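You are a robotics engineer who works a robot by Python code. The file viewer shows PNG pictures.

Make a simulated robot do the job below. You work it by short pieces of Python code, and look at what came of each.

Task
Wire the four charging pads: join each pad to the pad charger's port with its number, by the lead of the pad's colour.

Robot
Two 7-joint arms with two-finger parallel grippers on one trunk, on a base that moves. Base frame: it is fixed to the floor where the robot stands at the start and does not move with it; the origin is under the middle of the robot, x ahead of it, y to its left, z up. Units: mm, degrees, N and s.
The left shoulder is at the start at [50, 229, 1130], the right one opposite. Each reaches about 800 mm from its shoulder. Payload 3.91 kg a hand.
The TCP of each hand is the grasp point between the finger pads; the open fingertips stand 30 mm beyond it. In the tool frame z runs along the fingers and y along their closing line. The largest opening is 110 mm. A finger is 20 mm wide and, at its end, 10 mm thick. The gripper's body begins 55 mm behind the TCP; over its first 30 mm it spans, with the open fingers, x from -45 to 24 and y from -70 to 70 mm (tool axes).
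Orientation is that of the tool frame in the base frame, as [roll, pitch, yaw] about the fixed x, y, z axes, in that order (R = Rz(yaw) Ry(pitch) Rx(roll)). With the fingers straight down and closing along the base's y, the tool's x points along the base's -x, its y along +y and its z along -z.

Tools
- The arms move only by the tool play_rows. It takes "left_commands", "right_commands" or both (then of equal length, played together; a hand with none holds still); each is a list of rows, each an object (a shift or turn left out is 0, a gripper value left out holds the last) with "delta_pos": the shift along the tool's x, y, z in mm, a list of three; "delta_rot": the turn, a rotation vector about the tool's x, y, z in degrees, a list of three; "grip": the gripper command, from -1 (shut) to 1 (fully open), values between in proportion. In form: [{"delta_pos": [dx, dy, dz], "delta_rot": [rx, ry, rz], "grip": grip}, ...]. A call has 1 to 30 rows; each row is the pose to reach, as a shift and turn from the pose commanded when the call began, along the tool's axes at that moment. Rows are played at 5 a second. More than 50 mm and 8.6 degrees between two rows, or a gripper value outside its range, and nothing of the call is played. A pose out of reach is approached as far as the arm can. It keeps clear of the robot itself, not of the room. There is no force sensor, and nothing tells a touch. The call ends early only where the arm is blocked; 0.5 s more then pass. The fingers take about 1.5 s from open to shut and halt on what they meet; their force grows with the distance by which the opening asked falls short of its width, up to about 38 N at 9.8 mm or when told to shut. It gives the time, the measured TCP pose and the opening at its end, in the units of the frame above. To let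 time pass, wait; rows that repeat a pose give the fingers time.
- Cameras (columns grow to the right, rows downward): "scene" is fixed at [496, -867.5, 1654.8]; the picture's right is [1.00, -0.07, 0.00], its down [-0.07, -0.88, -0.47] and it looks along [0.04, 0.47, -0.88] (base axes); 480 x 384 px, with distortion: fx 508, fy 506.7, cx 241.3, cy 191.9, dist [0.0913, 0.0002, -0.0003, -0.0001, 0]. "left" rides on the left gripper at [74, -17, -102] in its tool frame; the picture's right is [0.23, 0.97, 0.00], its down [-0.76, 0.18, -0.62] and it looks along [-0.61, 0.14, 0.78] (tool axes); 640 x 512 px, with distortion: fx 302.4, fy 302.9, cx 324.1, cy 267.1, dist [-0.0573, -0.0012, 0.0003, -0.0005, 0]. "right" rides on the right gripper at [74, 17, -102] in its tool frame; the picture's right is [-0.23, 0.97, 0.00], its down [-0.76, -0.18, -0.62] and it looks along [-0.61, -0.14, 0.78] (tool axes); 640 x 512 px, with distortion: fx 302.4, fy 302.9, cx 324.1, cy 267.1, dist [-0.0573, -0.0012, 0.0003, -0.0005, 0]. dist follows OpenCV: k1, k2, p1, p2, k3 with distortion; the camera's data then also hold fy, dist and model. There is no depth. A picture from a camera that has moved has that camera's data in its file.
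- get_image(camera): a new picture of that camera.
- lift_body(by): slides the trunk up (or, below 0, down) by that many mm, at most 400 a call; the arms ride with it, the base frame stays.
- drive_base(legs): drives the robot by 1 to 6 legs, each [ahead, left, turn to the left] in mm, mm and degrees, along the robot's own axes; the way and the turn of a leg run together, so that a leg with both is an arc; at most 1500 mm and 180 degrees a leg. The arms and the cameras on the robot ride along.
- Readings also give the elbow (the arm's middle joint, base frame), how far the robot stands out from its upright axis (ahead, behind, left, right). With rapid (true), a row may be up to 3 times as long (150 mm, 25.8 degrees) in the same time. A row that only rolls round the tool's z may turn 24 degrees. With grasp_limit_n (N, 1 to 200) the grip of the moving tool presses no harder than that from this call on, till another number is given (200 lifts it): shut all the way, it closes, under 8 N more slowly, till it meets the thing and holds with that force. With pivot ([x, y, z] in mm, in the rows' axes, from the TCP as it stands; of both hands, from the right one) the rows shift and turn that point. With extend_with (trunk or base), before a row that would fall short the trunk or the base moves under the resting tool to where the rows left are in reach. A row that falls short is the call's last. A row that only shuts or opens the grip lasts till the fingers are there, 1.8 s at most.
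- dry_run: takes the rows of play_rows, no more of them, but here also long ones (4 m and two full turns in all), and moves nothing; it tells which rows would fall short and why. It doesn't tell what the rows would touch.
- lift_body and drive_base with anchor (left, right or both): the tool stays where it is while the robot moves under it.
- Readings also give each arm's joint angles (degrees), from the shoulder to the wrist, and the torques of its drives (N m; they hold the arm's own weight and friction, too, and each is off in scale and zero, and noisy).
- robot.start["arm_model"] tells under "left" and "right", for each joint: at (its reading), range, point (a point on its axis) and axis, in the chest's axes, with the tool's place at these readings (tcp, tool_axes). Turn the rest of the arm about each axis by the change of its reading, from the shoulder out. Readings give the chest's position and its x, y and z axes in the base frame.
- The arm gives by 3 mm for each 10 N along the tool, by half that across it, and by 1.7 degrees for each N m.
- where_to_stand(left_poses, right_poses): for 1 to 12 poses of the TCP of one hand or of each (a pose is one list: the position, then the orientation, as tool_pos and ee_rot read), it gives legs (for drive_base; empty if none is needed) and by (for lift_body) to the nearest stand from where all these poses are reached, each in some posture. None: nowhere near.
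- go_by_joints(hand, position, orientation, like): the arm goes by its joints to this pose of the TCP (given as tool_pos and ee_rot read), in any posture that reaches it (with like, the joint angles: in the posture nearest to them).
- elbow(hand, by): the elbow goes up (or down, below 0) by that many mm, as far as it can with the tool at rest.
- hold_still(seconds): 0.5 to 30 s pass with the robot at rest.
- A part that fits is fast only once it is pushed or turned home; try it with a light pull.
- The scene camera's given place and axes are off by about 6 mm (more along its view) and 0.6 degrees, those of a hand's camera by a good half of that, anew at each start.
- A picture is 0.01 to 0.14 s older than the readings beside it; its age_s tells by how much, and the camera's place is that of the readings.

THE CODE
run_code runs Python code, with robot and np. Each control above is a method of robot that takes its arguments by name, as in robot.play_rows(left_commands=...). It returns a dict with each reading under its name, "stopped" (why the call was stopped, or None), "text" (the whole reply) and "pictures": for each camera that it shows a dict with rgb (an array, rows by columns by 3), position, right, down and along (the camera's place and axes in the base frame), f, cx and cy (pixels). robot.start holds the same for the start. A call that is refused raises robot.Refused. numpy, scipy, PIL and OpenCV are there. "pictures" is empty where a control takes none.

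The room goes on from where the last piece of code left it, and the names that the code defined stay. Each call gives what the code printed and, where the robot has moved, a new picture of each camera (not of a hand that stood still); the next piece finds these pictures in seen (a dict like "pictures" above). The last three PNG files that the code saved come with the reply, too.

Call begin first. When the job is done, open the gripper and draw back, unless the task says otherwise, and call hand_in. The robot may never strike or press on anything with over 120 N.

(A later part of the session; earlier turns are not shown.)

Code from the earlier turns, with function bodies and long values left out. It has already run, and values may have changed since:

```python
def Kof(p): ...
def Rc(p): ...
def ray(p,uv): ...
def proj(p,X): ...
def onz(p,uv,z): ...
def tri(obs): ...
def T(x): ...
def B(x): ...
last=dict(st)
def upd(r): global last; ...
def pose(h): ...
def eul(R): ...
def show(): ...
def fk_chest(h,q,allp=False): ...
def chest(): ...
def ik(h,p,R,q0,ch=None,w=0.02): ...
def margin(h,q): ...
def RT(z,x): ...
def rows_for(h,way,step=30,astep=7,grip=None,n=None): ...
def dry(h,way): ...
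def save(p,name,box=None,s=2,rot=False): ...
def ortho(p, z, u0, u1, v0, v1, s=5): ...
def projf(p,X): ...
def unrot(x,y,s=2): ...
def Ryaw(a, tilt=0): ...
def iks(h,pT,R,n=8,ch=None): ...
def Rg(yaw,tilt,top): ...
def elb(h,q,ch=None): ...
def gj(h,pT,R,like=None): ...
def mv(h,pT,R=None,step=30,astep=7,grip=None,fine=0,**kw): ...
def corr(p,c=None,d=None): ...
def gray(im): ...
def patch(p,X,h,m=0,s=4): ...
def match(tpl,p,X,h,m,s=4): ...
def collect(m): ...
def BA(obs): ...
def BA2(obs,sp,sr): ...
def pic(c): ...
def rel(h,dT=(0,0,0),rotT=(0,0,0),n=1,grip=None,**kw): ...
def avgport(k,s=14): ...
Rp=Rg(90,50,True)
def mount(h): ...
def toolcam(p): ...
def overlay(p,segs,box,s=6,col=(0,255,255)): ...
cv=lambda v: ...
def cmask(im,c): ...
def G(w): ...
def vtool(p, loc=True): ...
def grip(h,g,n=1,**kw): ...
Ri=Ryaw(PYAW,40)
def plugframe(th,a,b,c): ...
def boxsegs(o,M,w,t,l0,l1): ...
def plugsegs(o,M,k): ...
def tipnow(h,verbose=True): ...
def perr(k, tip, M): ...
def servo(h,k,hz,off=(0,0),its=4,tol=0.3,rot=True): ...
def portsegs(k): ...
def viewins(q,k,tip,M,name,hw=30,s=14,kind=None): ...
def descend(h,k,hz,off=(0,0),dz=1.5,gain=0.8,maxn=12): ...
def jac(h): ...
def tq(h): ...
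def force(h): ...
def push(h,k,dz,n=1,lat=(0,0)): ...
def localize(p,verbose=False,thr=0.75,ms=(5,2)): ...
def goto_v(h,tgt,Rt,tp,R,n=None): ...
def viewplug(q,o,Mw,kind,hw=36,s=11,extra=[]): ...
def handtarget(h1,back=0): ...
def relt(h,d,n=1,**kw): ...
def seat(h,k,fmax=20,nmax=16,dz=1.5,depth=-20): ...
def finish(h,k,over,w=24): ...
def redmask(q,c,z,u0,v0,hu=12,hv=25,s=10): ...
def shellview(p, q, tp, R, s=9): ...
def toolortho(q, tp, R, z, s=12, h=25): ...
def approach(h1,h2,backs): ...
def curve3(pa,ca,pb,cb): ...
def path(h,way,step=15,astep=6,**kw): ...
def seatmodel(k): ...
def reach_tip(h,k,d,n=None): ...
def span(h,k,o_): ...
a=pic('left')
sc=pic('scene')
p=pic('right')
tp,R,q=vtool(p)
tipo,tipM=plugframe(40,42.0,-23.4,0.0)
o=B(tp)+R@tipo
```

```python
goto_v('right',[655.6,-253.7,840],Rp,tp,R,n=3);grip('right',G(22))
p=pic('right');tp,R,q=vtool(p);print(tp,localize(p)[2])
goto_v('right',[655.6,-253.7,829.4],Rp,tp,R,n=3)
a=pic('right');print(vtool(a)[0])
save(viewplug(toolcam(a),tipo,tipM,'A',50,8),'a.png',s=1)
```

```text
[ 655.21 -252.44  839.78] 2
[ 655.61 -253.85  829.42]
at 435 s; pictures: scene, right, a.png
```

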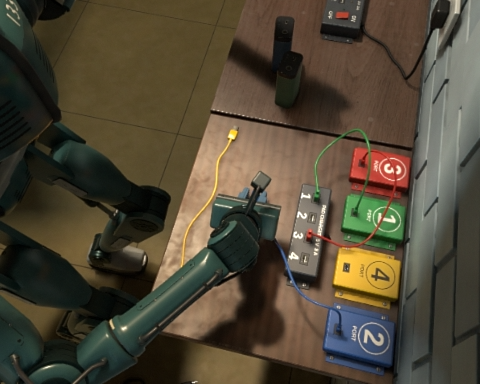

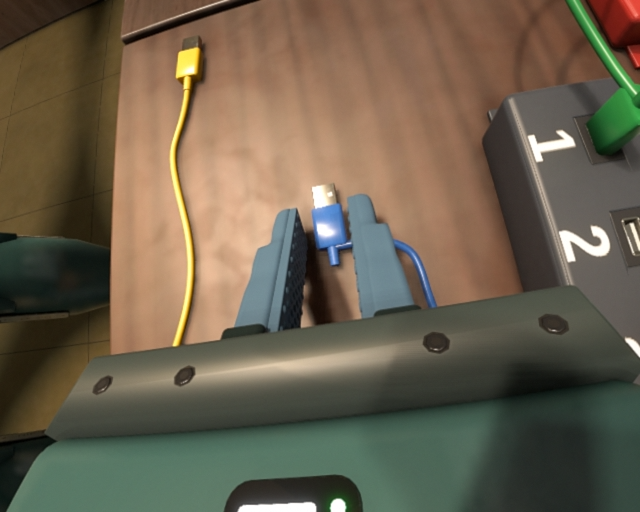

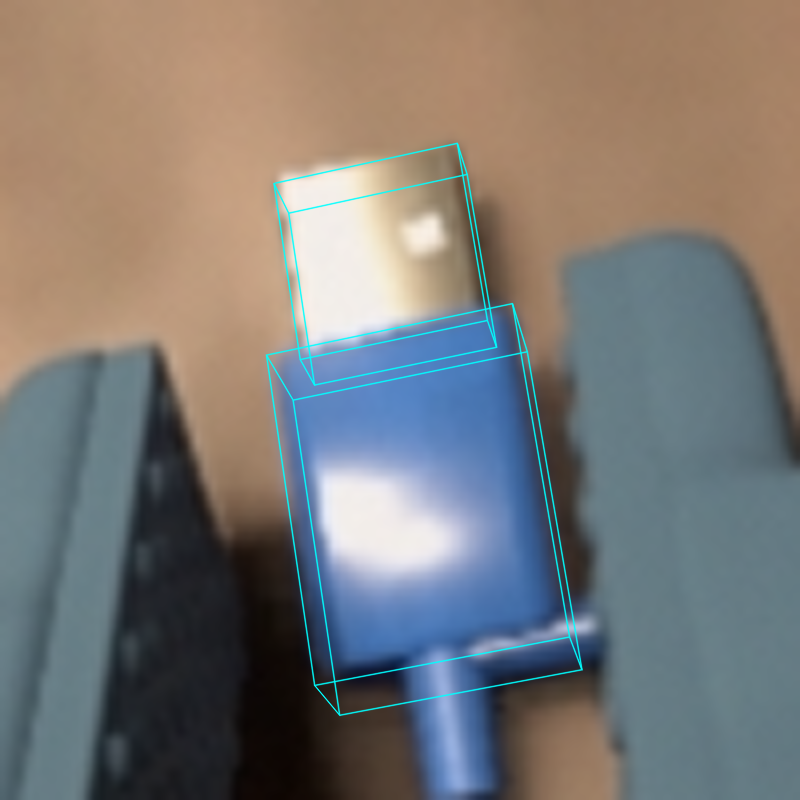

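```python
grip('right',G(18));grip('right',-1,3);print(last['right_width'])
a=pic('right')
rel('right',(10,-20,60),n=5);b=pic('right')
mv('right',[690,-300,950],Rp,step=15)
mv('right',[715,-290,970],Ri,step=15,astep=5);c=pic('right');print(last['right_width'])
save(np.hstack([viewplug(toolcam(x),tipo,tipM,'A',55,5) for x in(a,b,c)]),'a.png',s=1)
sc=pic('scene');save(sc,'b.png',box=(220,130,420,350),s=4)
```

```text
14.2
14.2
at 445 s; pictures: scene, right, a.png, b.png
```

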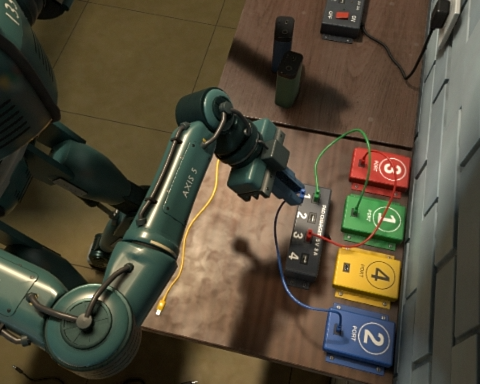

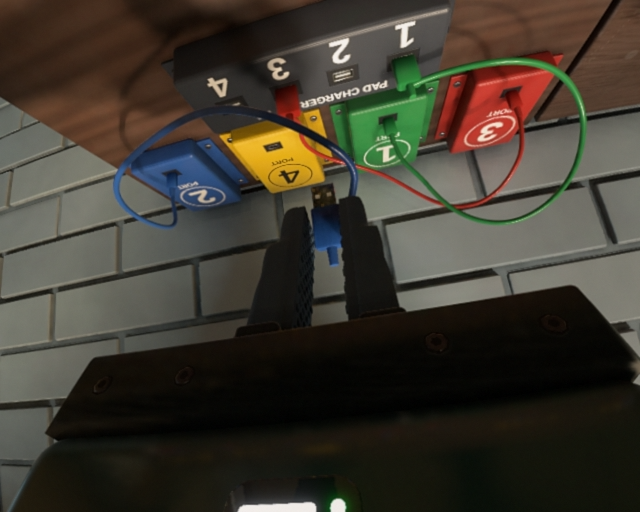

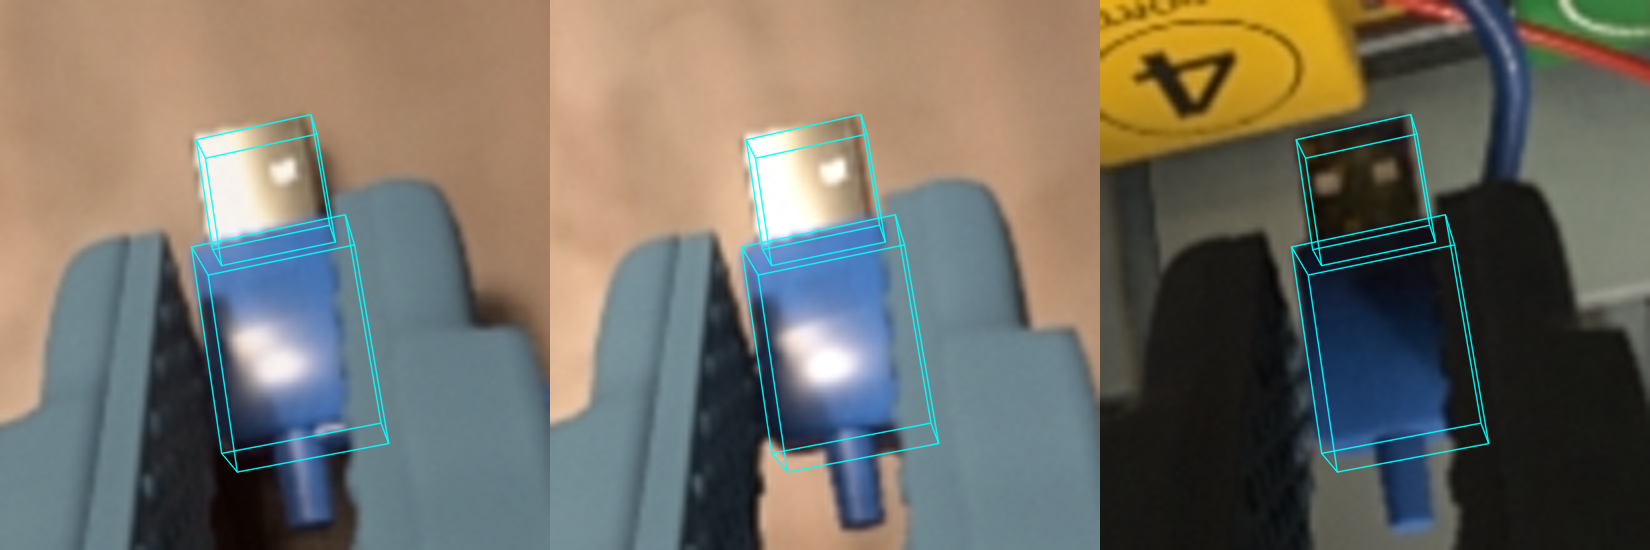

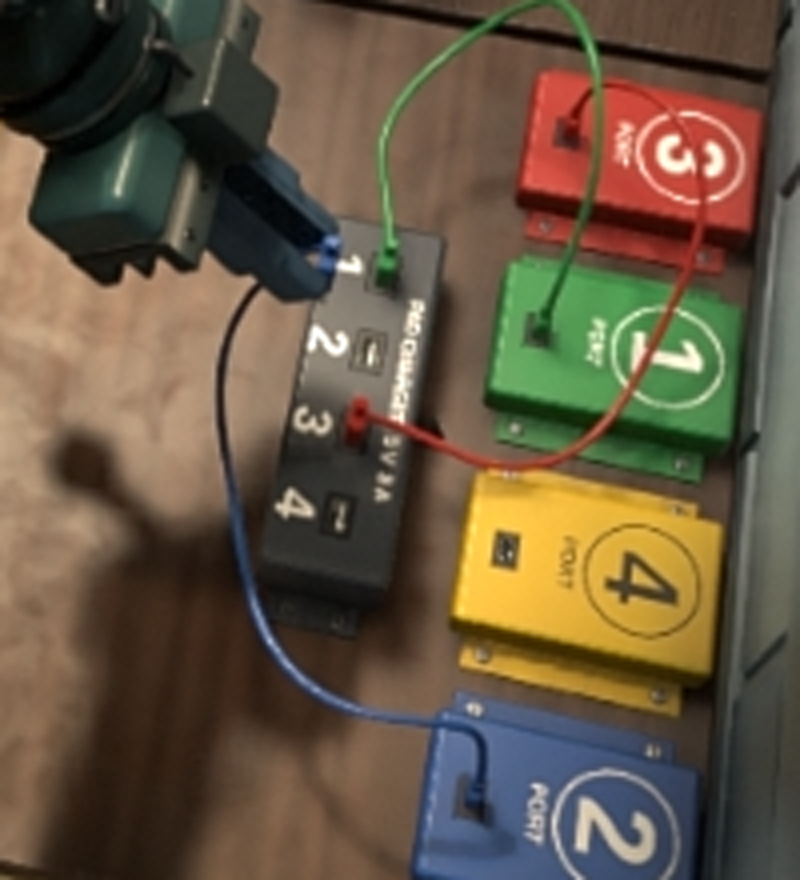

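```python
Rt=Ryaw(-15,10)
print(dry('right',[([660,-255,985],Rt)]))
rear,_=plugframe(40,8.5,-23.4,0)
mv('right',[680,-280,990],Rt,step=12,astep=5);print(span('right','b',rear))
a=pic('right')
mv('right',[655,-250,975],Rt,step=8);print(span('right','b',rear),last['right_width'])
b=pic('right')
save(np.hstack([x['rgb'][100:340,220:440][::-1,::-1] for x in(a,b)]),'a.png',s=3.5)
sc=pic('scene');save(sc,'b.png',box=(220,130,420,350),s=4)
```

```text
every row is in reach
249.57718646060627
278.8793589597314 14.2
at 448 s; pictures: scene, right, a.png, b.png
```

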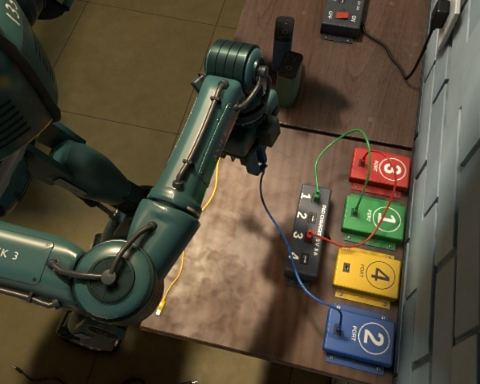

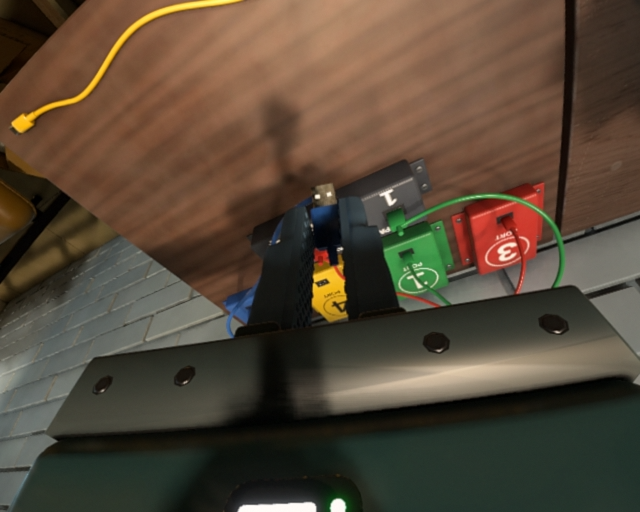

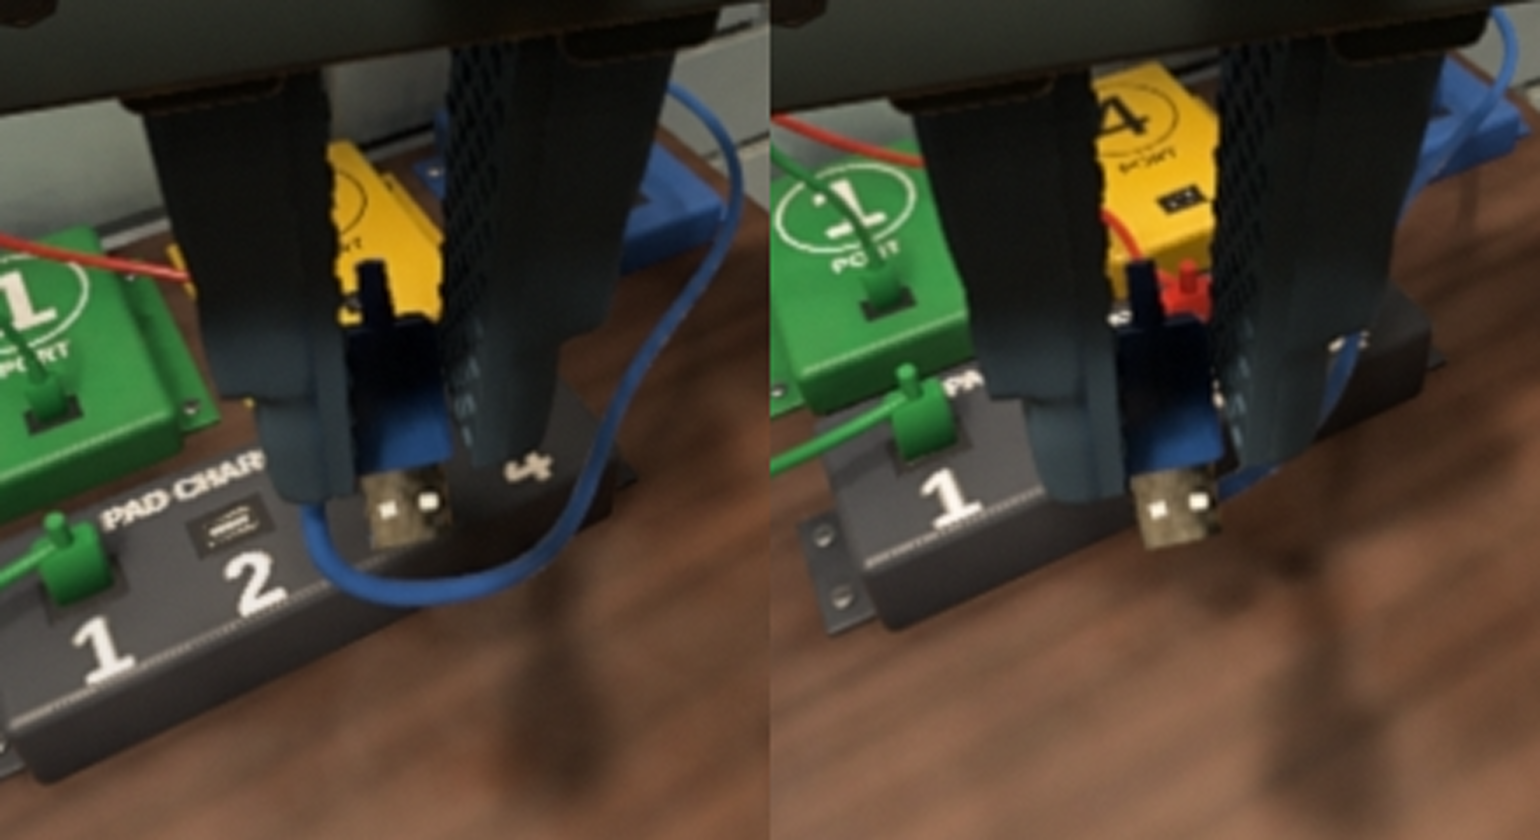

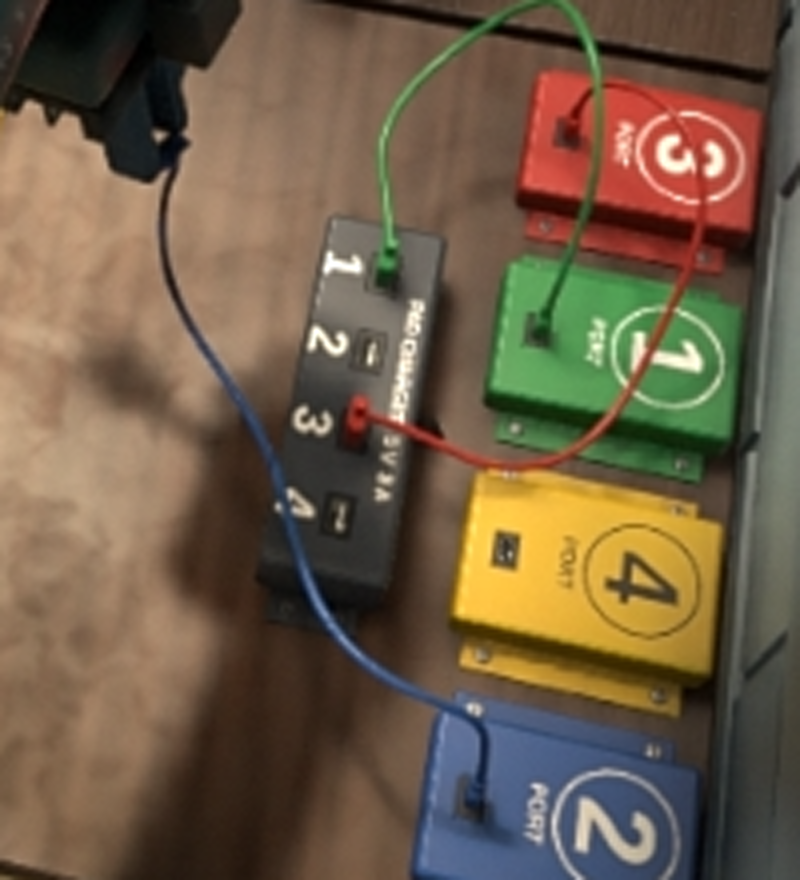

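```python
mv('right',[660,-215,915],Ryaw(-8,25),step=10,astep=5);print(span('right','b',rear))
a=pic('right')
mv('right',[690,-205,900],Ri,step=10,astep=5);print(span('right','b',rear))
b=pic('right')
save(np.hstack([x['rgb'][100:340,180:440][::-1,::-1] for x in(a,b)]),'a.png',s=3)
sc=pic('scene');save(sc,'b.png',box=(220,130,420,350),s=4)
```

```text
285.87517020147766
278.5433677114523
at 452 s; pictures: scene, right, a.png, b.png
```

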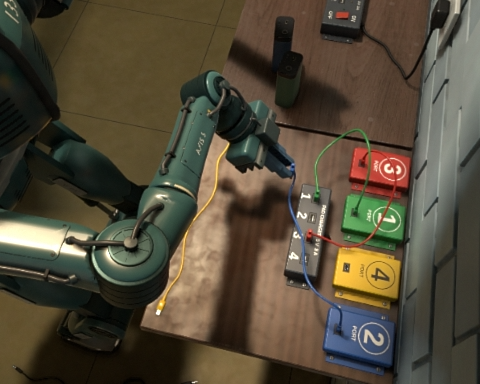

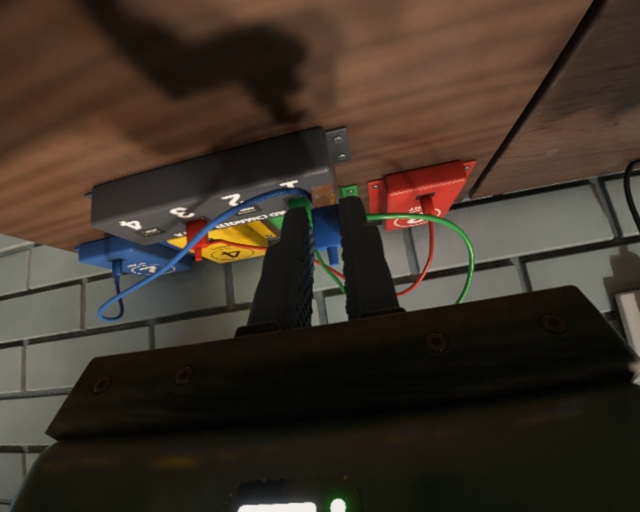

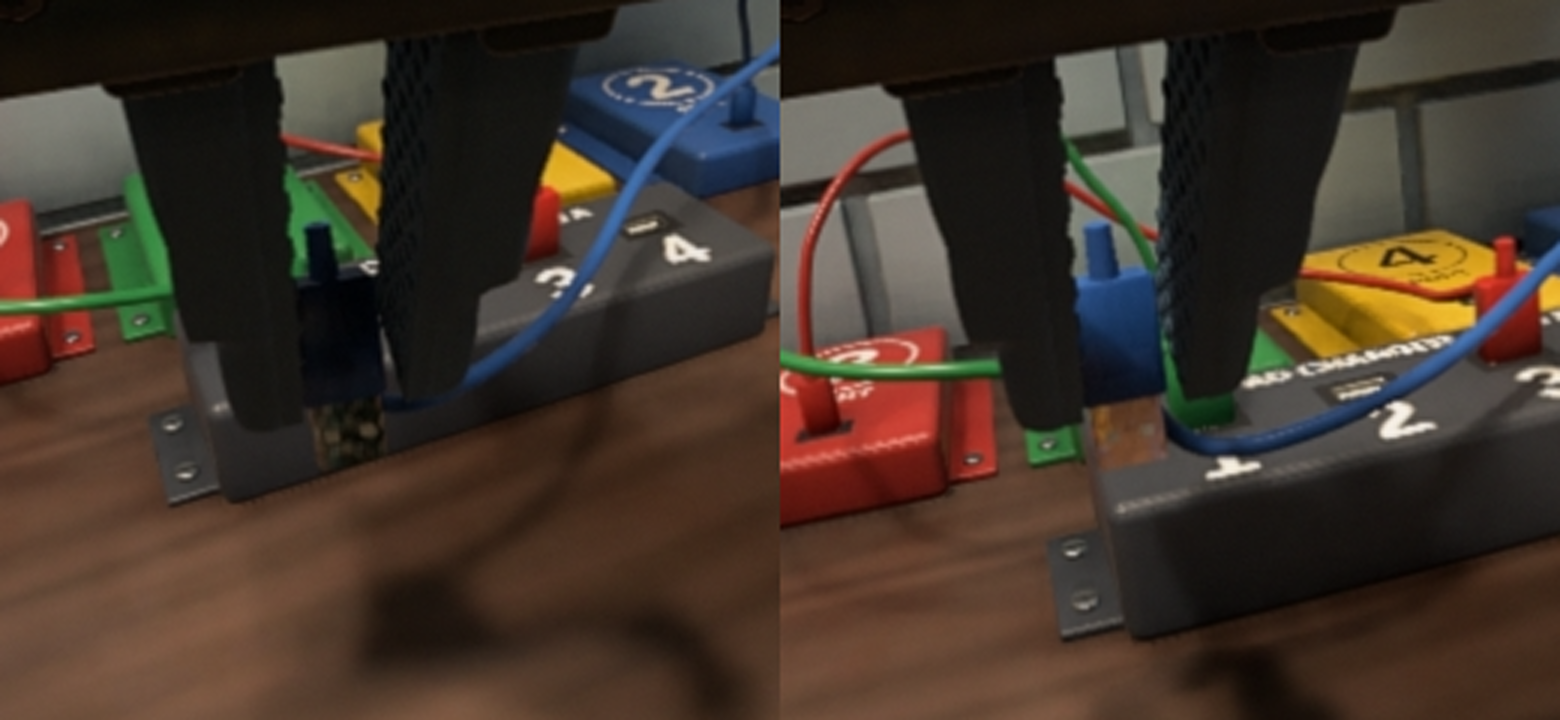

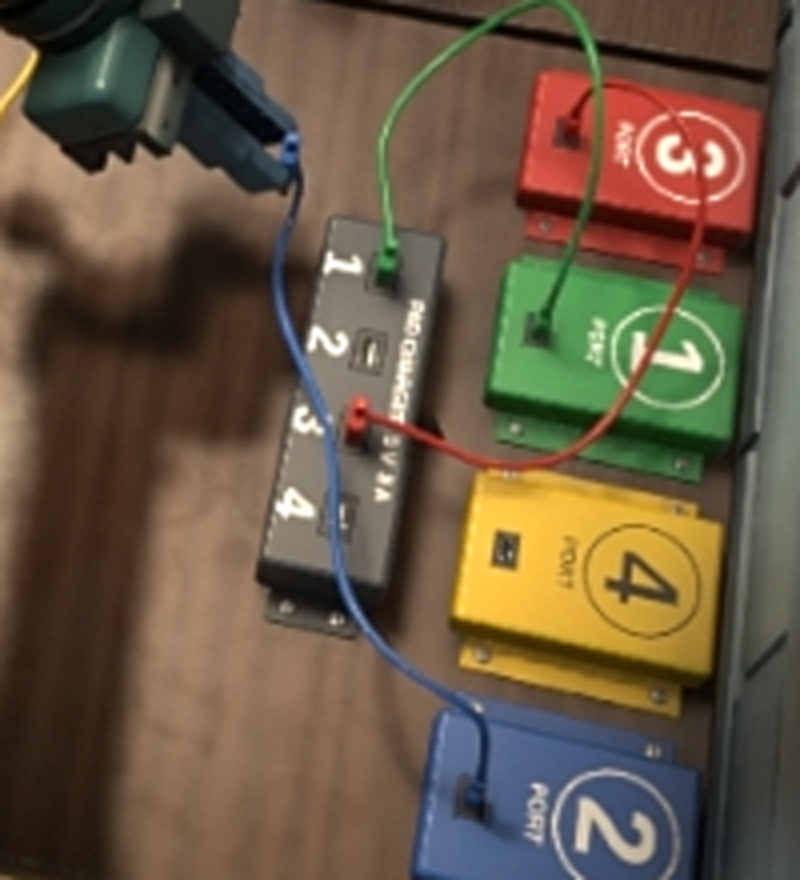

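```python
import inspect
show()
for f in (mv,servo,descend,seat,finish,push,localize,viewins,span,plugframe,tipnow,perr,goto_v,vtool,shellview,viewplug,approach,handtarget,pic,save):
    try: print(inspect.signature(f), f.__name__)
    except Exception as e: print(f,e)
p=pic('right'); save(p,'a.png',None,2)
s=pic('scene'); save(s,'b.png',None,2)
```

```text
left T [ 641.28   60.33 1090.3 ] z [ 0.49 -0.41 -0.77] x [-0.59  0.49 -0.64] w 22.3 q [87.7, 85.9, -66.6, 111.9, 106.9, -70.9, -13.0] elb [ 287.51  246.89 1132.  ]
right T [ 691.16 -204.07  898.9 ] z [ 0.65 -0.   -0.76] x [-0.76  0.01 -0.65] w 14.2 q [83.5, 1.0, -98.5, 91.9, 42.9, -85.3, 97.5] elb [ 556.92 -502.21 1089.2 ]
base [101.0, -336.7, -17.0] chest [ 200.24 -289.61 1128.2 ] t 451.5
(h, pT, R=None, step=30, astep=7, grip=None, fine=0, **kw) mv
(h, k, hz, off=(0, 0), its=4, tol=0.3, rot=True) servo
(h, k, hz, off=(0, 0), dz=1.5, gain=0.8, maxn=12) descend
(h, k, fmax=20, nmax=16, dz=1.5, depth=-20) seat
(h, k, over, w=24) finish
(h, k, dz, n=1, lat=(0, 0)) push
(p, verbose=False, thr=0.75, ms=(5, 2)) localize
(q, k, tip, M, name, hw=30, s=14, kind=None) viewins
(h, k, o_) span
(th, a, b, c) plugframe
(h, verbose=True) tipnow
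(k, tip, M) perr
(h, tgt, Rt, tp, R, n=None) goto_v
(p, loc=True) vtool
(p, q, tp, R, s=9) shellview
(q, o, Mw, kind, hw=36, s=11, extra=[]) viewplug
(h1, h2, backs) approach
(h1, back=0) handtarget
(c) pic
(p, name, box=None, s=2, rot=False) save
at 452 s; pictures: a.png, b.png
```

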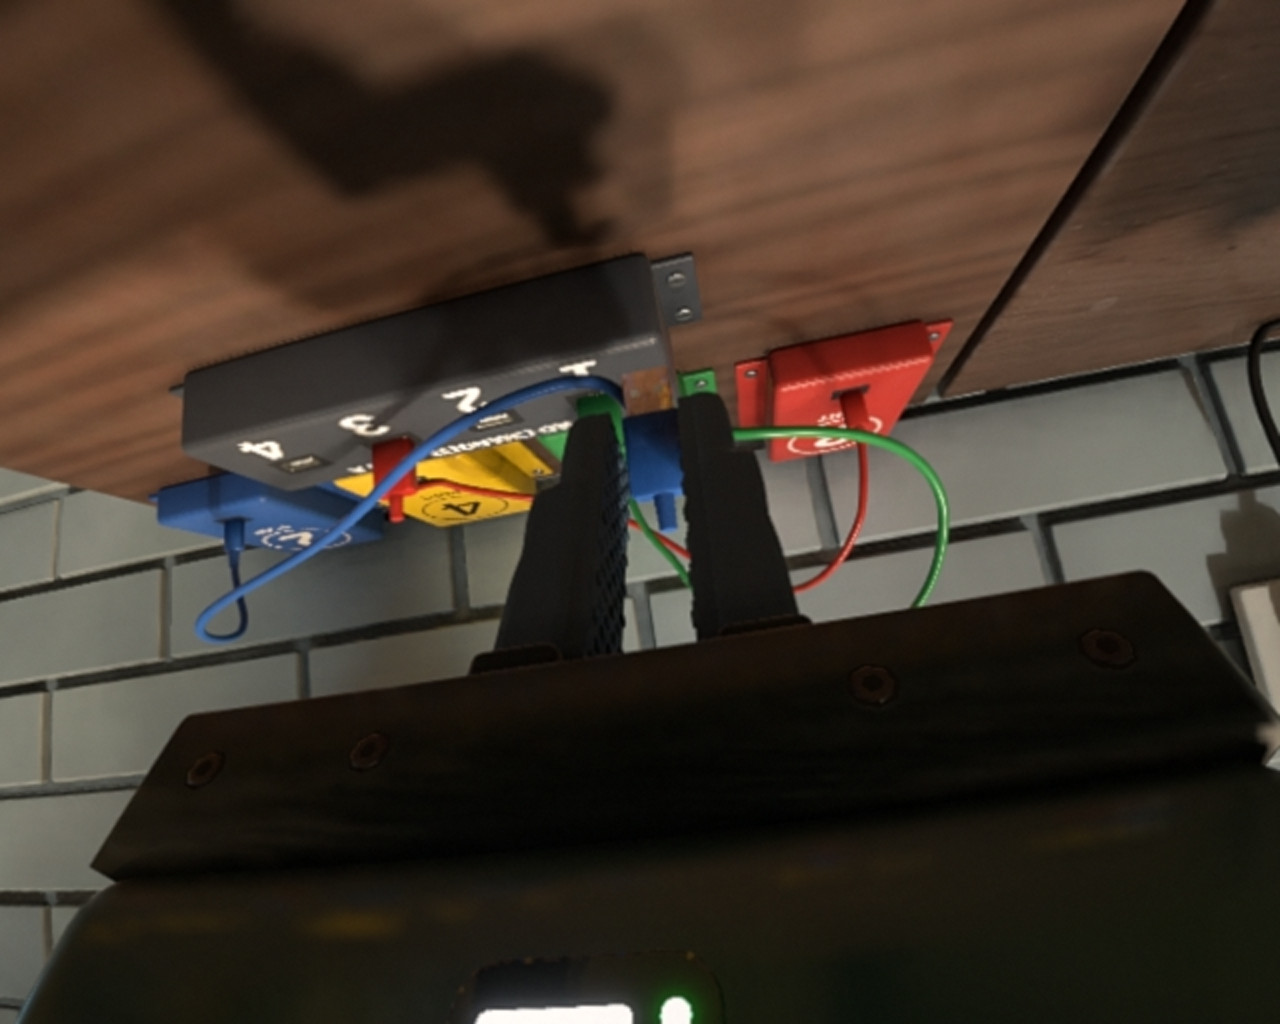

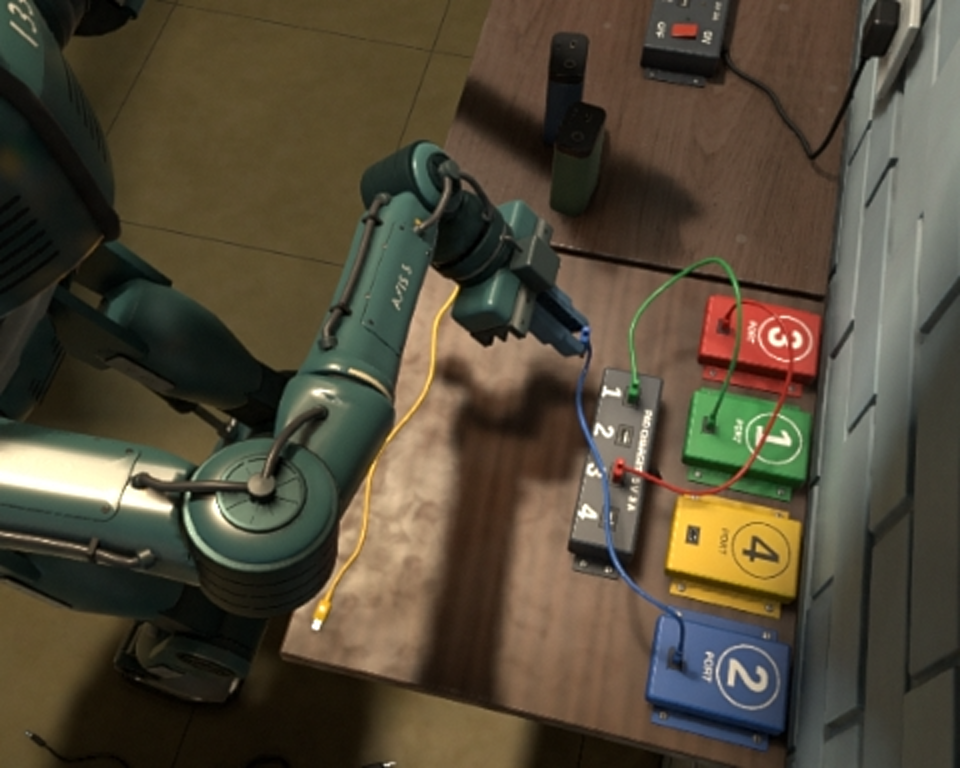

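```python
mv('right',[720,-255,925],Ri,step=20)
mv('right',[743,-269,925],Ri,step=15)
show()
print(span('right','b',rear))
p=pic('right'); save(p,'a.png',(120,120,520,400),3,True)
s=pic('scene'); save(s,'b.png',(240,110,440,384),4)
```

```text
left T [ 641.28   60.33 1090.3 ] z [ 0.49 -0.41 -0.77] x [-0.59  0.49 -0.64] w 22.3 q [87.8, 85.9, -66.7, 111.9, 106.9, -70.9, -13.1] elb [ 287.51  246.89 1132.  ]
right T [ 744.23 -269.17  925.4 ] z [ 0.64 -0.   -0.77] x [-0.77  0.   -0.64] w 14.2 q [87.3, 12.0, -97.1, 93.0, 46.5, -79.1, 88.8] elb [ 560.26 -561.69 1111.7 ]
base [101.0, -336.7, -17.0] chest [ 200.21 -289.51 1128.1 ] t 453.5
205.56732849180946
at 454 s; pictures: scene, right, a.png, b.png
```

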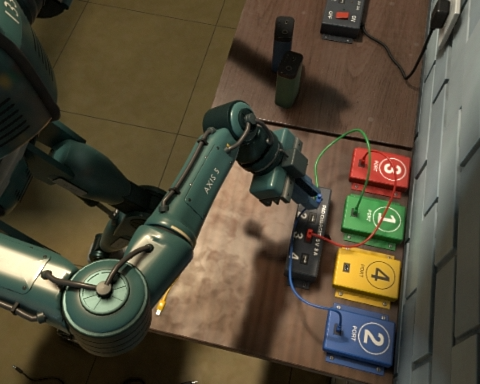

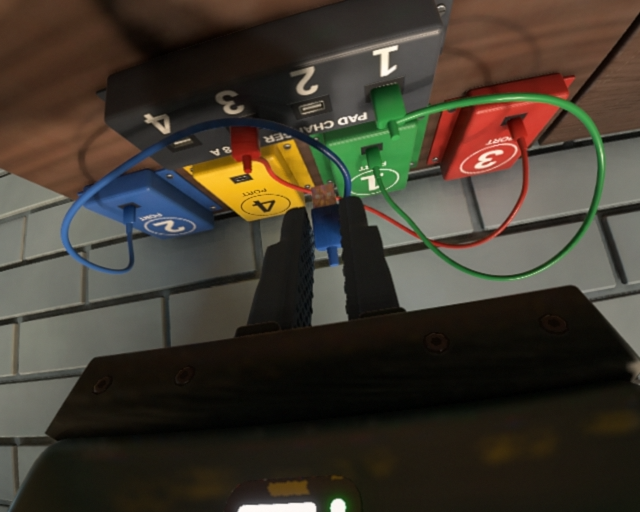

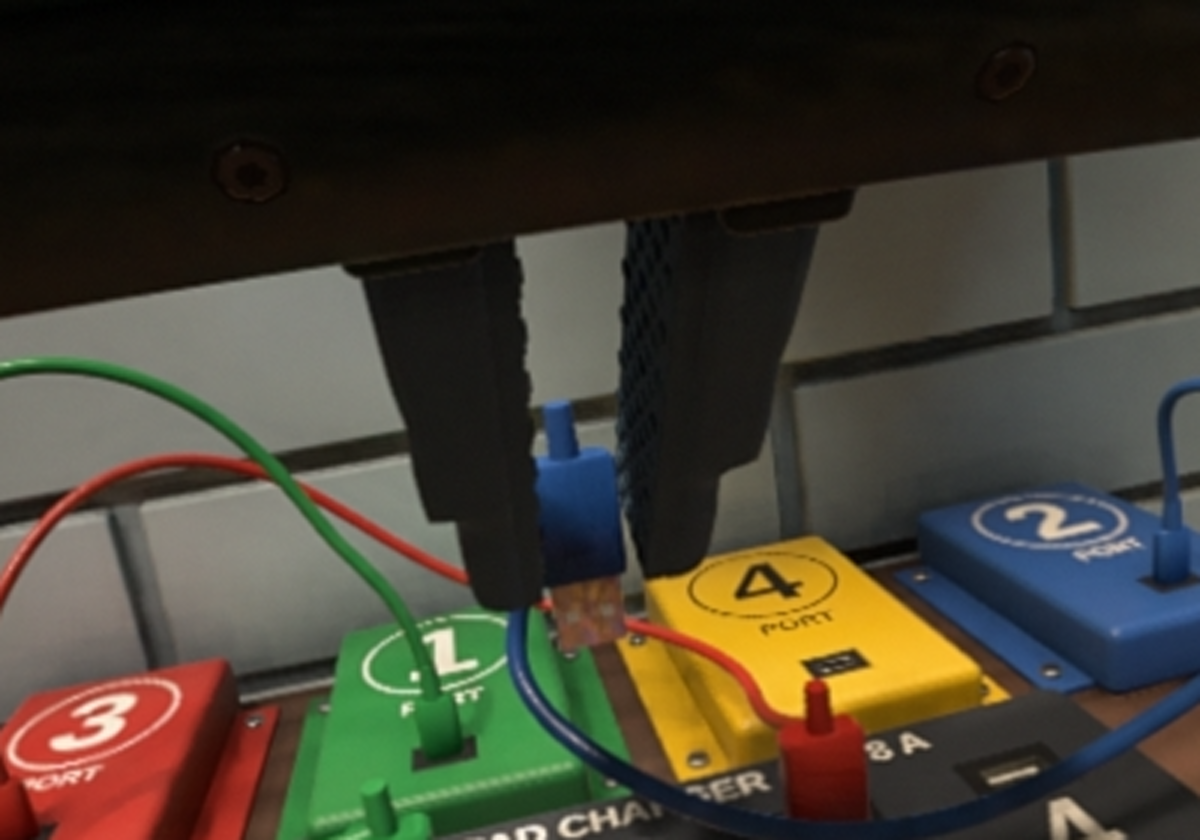

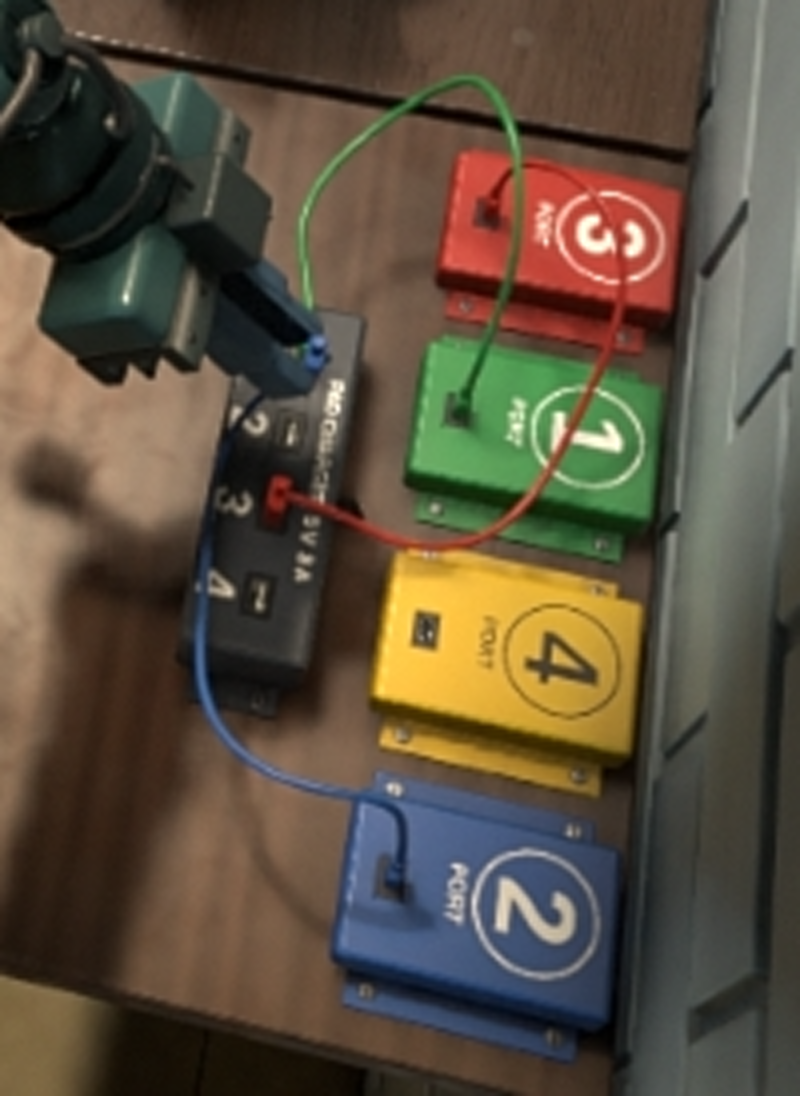

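```python
mv('right',[760,-235,950],Ri,step=15)
print(span('right','b',rear))
mv('right',[800,-215,950],Ri,step=15)
print(span('right','b',rear))
show()
p=pic('right'); save(p,'a.png',(0,0,640,400),2,True)
s=pic('scene'); save(s,'b.png',(240,110,440,384),4)
```

```text
240.95688511323692
252.43588821107582
left T [ 641.31   60.55 1090.1 ] z [ 0.49 -0.41 -0.77] x [-0.59  0.49 -0.64] w 22.3 q [87.8, 85.9, -66.7, 111.9, 106.9, -70.9, -13.0] elb [ 287.51  246.89 1132.  ]
right T [ 800.79 -215.98  951.5 ] z [ 0.64 -0.01 -0.77] x [-0.77  0.01 -0.64] w 14.2 q [88.0, -0.8, -93.0, 69.5, 50.4, -75.4, 77.5] elb [ 562.76 -492.18 1116.9 ]
base [101.0, -336.7, -17.0] chest [ 200.28 -289.39 1128.1 ] t 455.6
at 456 s; pictures: scene, right, a.png, b.png
```

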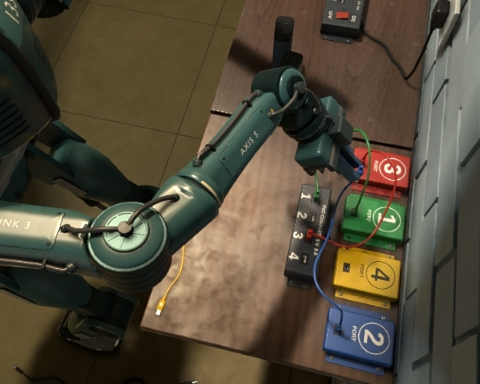

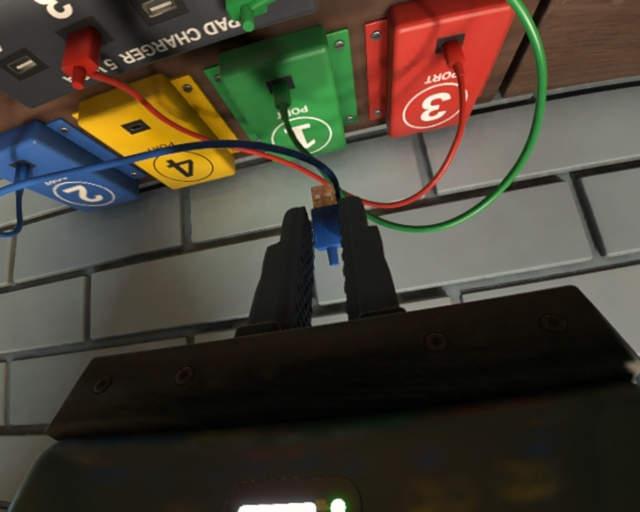

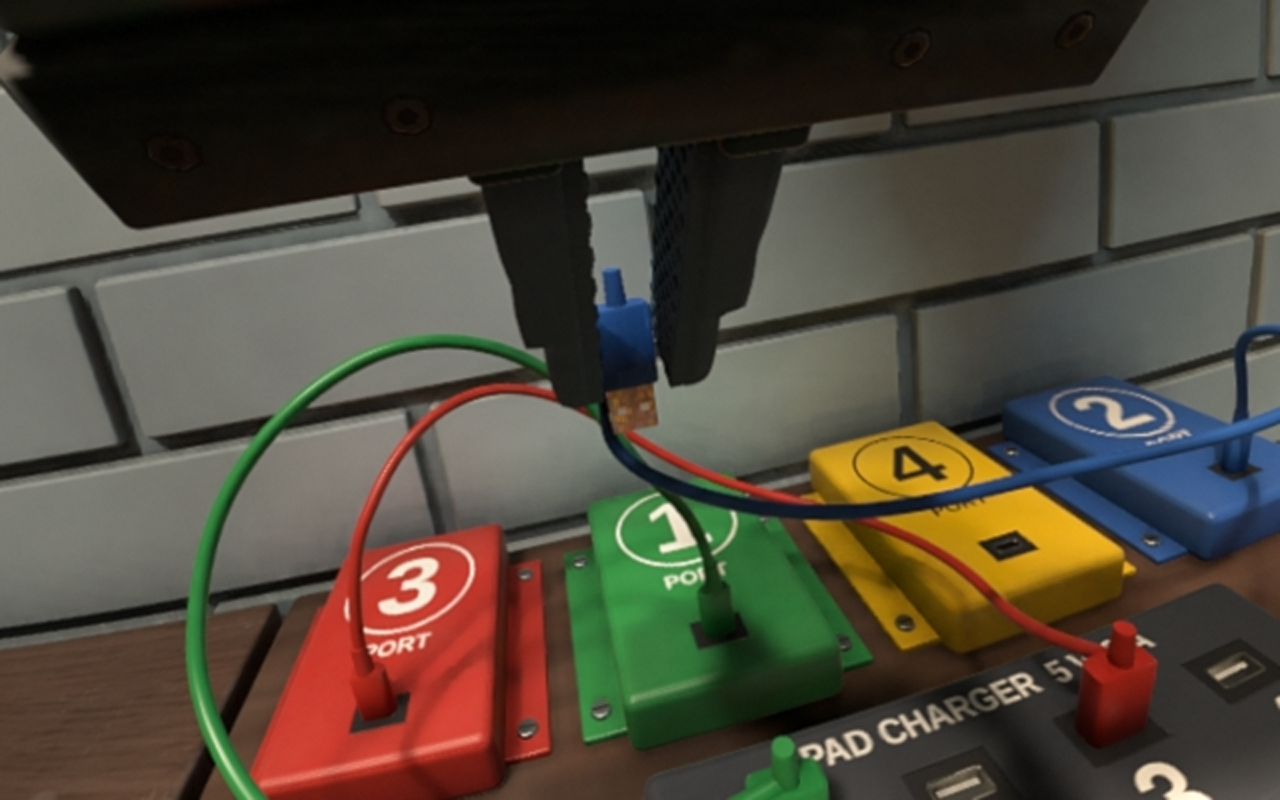

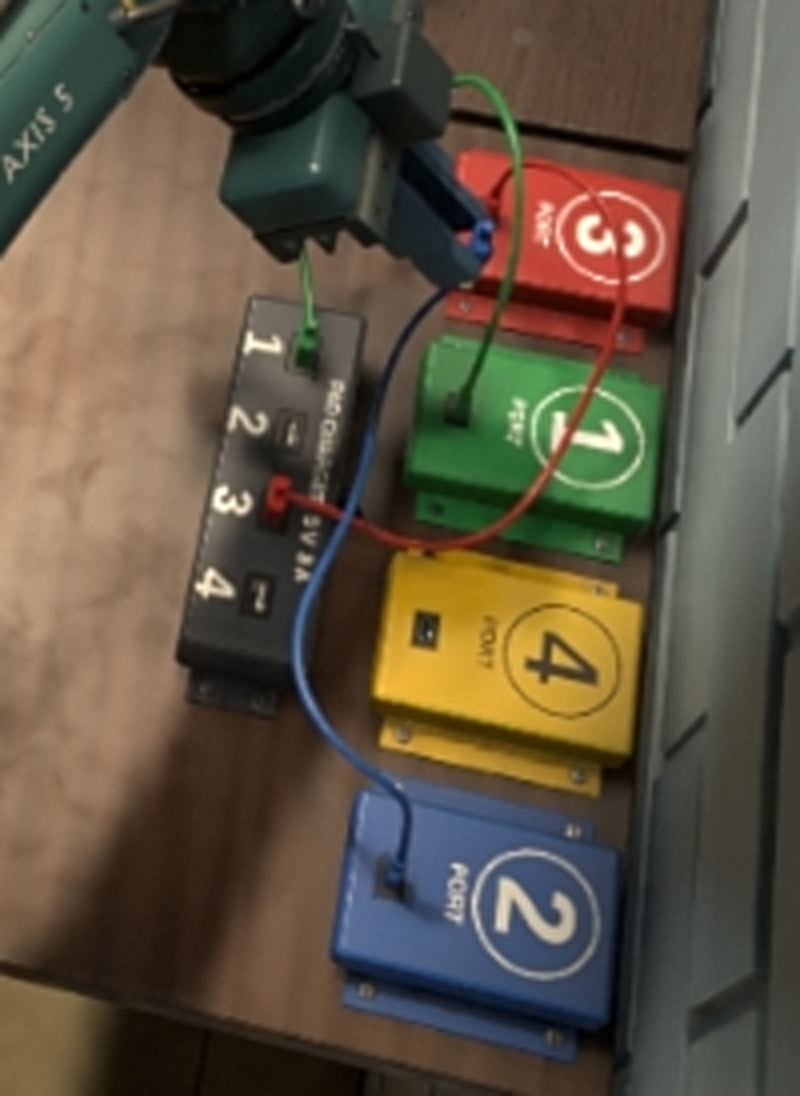

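```python
mv('right',[790,-195,925],Ri,step=15)
mv('right',[788,-195,893],Ri,step=12)
print(span('right','b',rear))
show()
p=pic('right'); save(p,'a.png',(0,100,640,400),2,True)
s=pic('scene'); save(s,'b.png',(240,110,440,384),4)
```

```text
259.3897753076383
left T [ 641.28   60.33 1090.3 ] z [ 0.49 -0.41 -0.77] x [-0.59  0.49 -0.64] w 22.3 q [87.6, 86.1, -66.9, 112.0, 106.8, -70.4, -13.2] elb [ 285.09  250.53 1136.9 ]
right T [ 788.67 -194.64  892.4 ] z [ 0.65 -0.01 -0.76] x [-0.76  0.   -0.65] w 14.2 q [82.2, -4.9, -97.2, 66.1, 44.8, -72.2, 82.5] elb [ 556.32 -471.87 1083.9 ]
base [101.0, -336.7, -17.0] chest [ 199.69 -288.53 1129.8 ] t 457.7
at 458 s; pictures: scene, right, a.png, b.png
```

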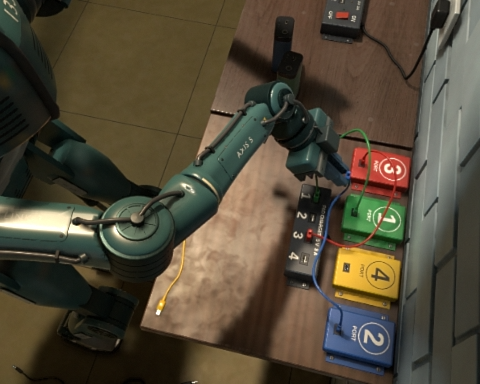

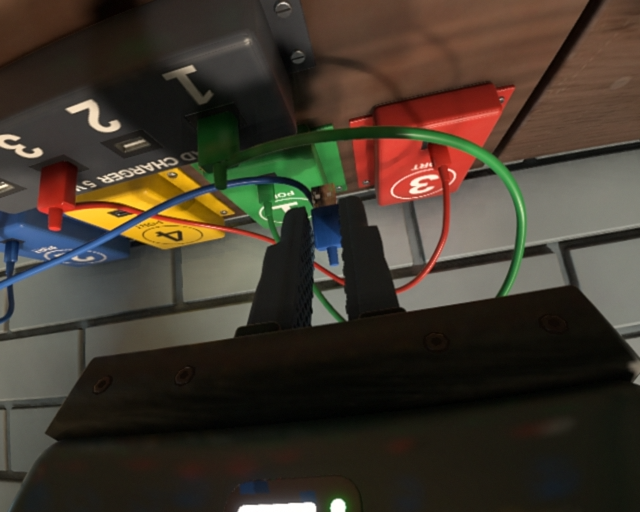

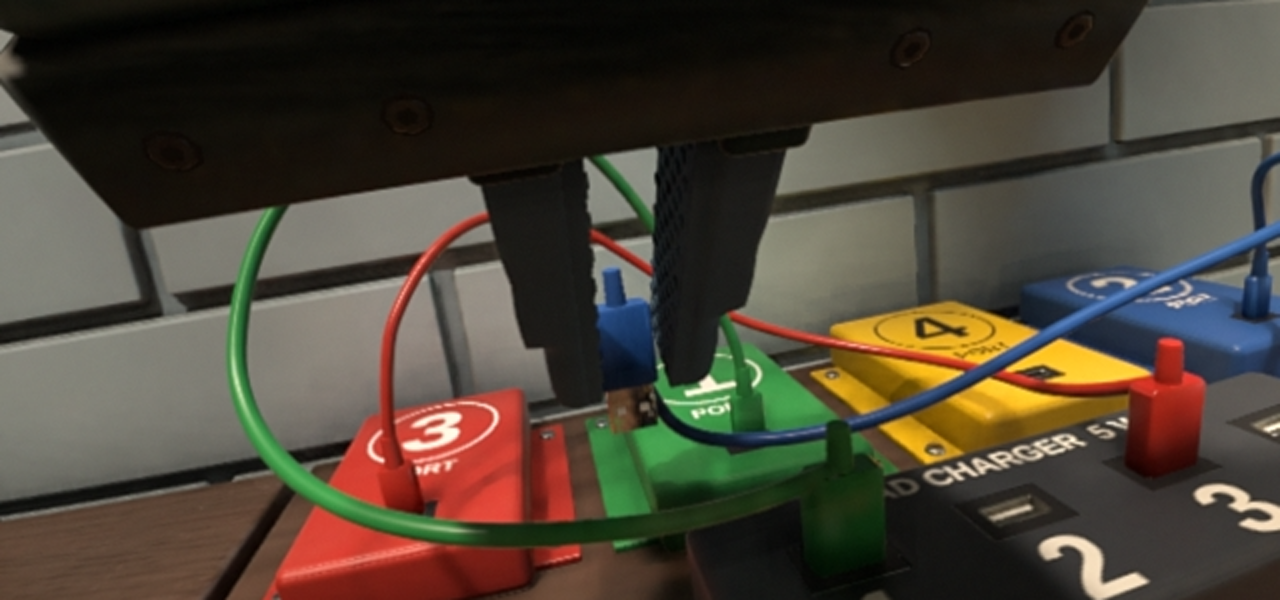

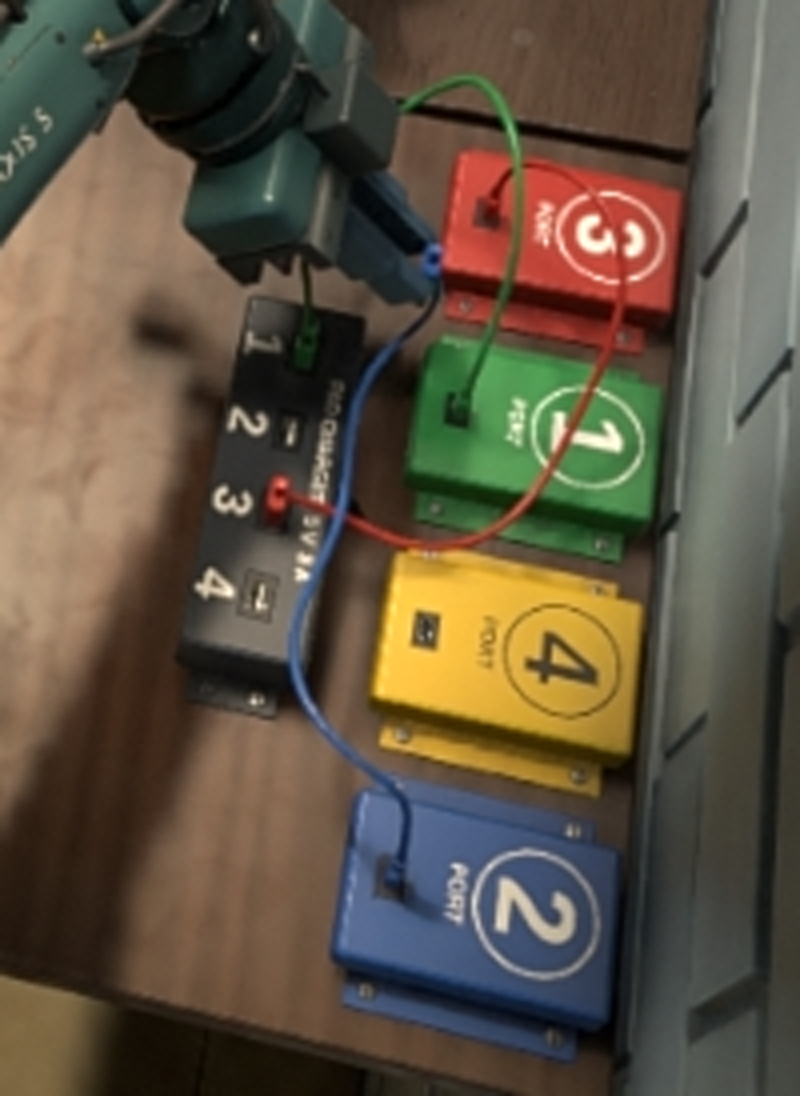

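```python
mv('right',[784,-232,886],Ri,step=10)
mv('right',[780,-269,886],Ri,step=10)
show()
p=pic('right'); save(p,'a.png',(0,60,640,400),2,True)
s=pic('scene'); save(s,'b.png',(240,110,440,384),4)
```

```text
left T [ 641.21   60.2  1090.3 ] z [ 0.49 -0.41 -0.77] x [-0.59  0.49 -0.64] w 22.3 q [87.6, 86.1, -66.9, 112.0, 106.8, -70.4, -13.2] elb [ 285.09  250.53 1136.9 ]
right T [ 780.22 -269.19  884.5 ] z [ 0.64 -0.   -0.77] x [-0.77  0.01 -0.64] w 14.2 q [82.5, 9.5, -98.2, 82.2, 43.3, -72.2, 84.9] elb [ 559.11 -547.47 1086.6 ]
base [101.0, -336.7, -17.0] chest [ 199.62 -288.65 1129.7 ] t 460.1
at 460 s; pictures: scene, right, a.png, b.png
```

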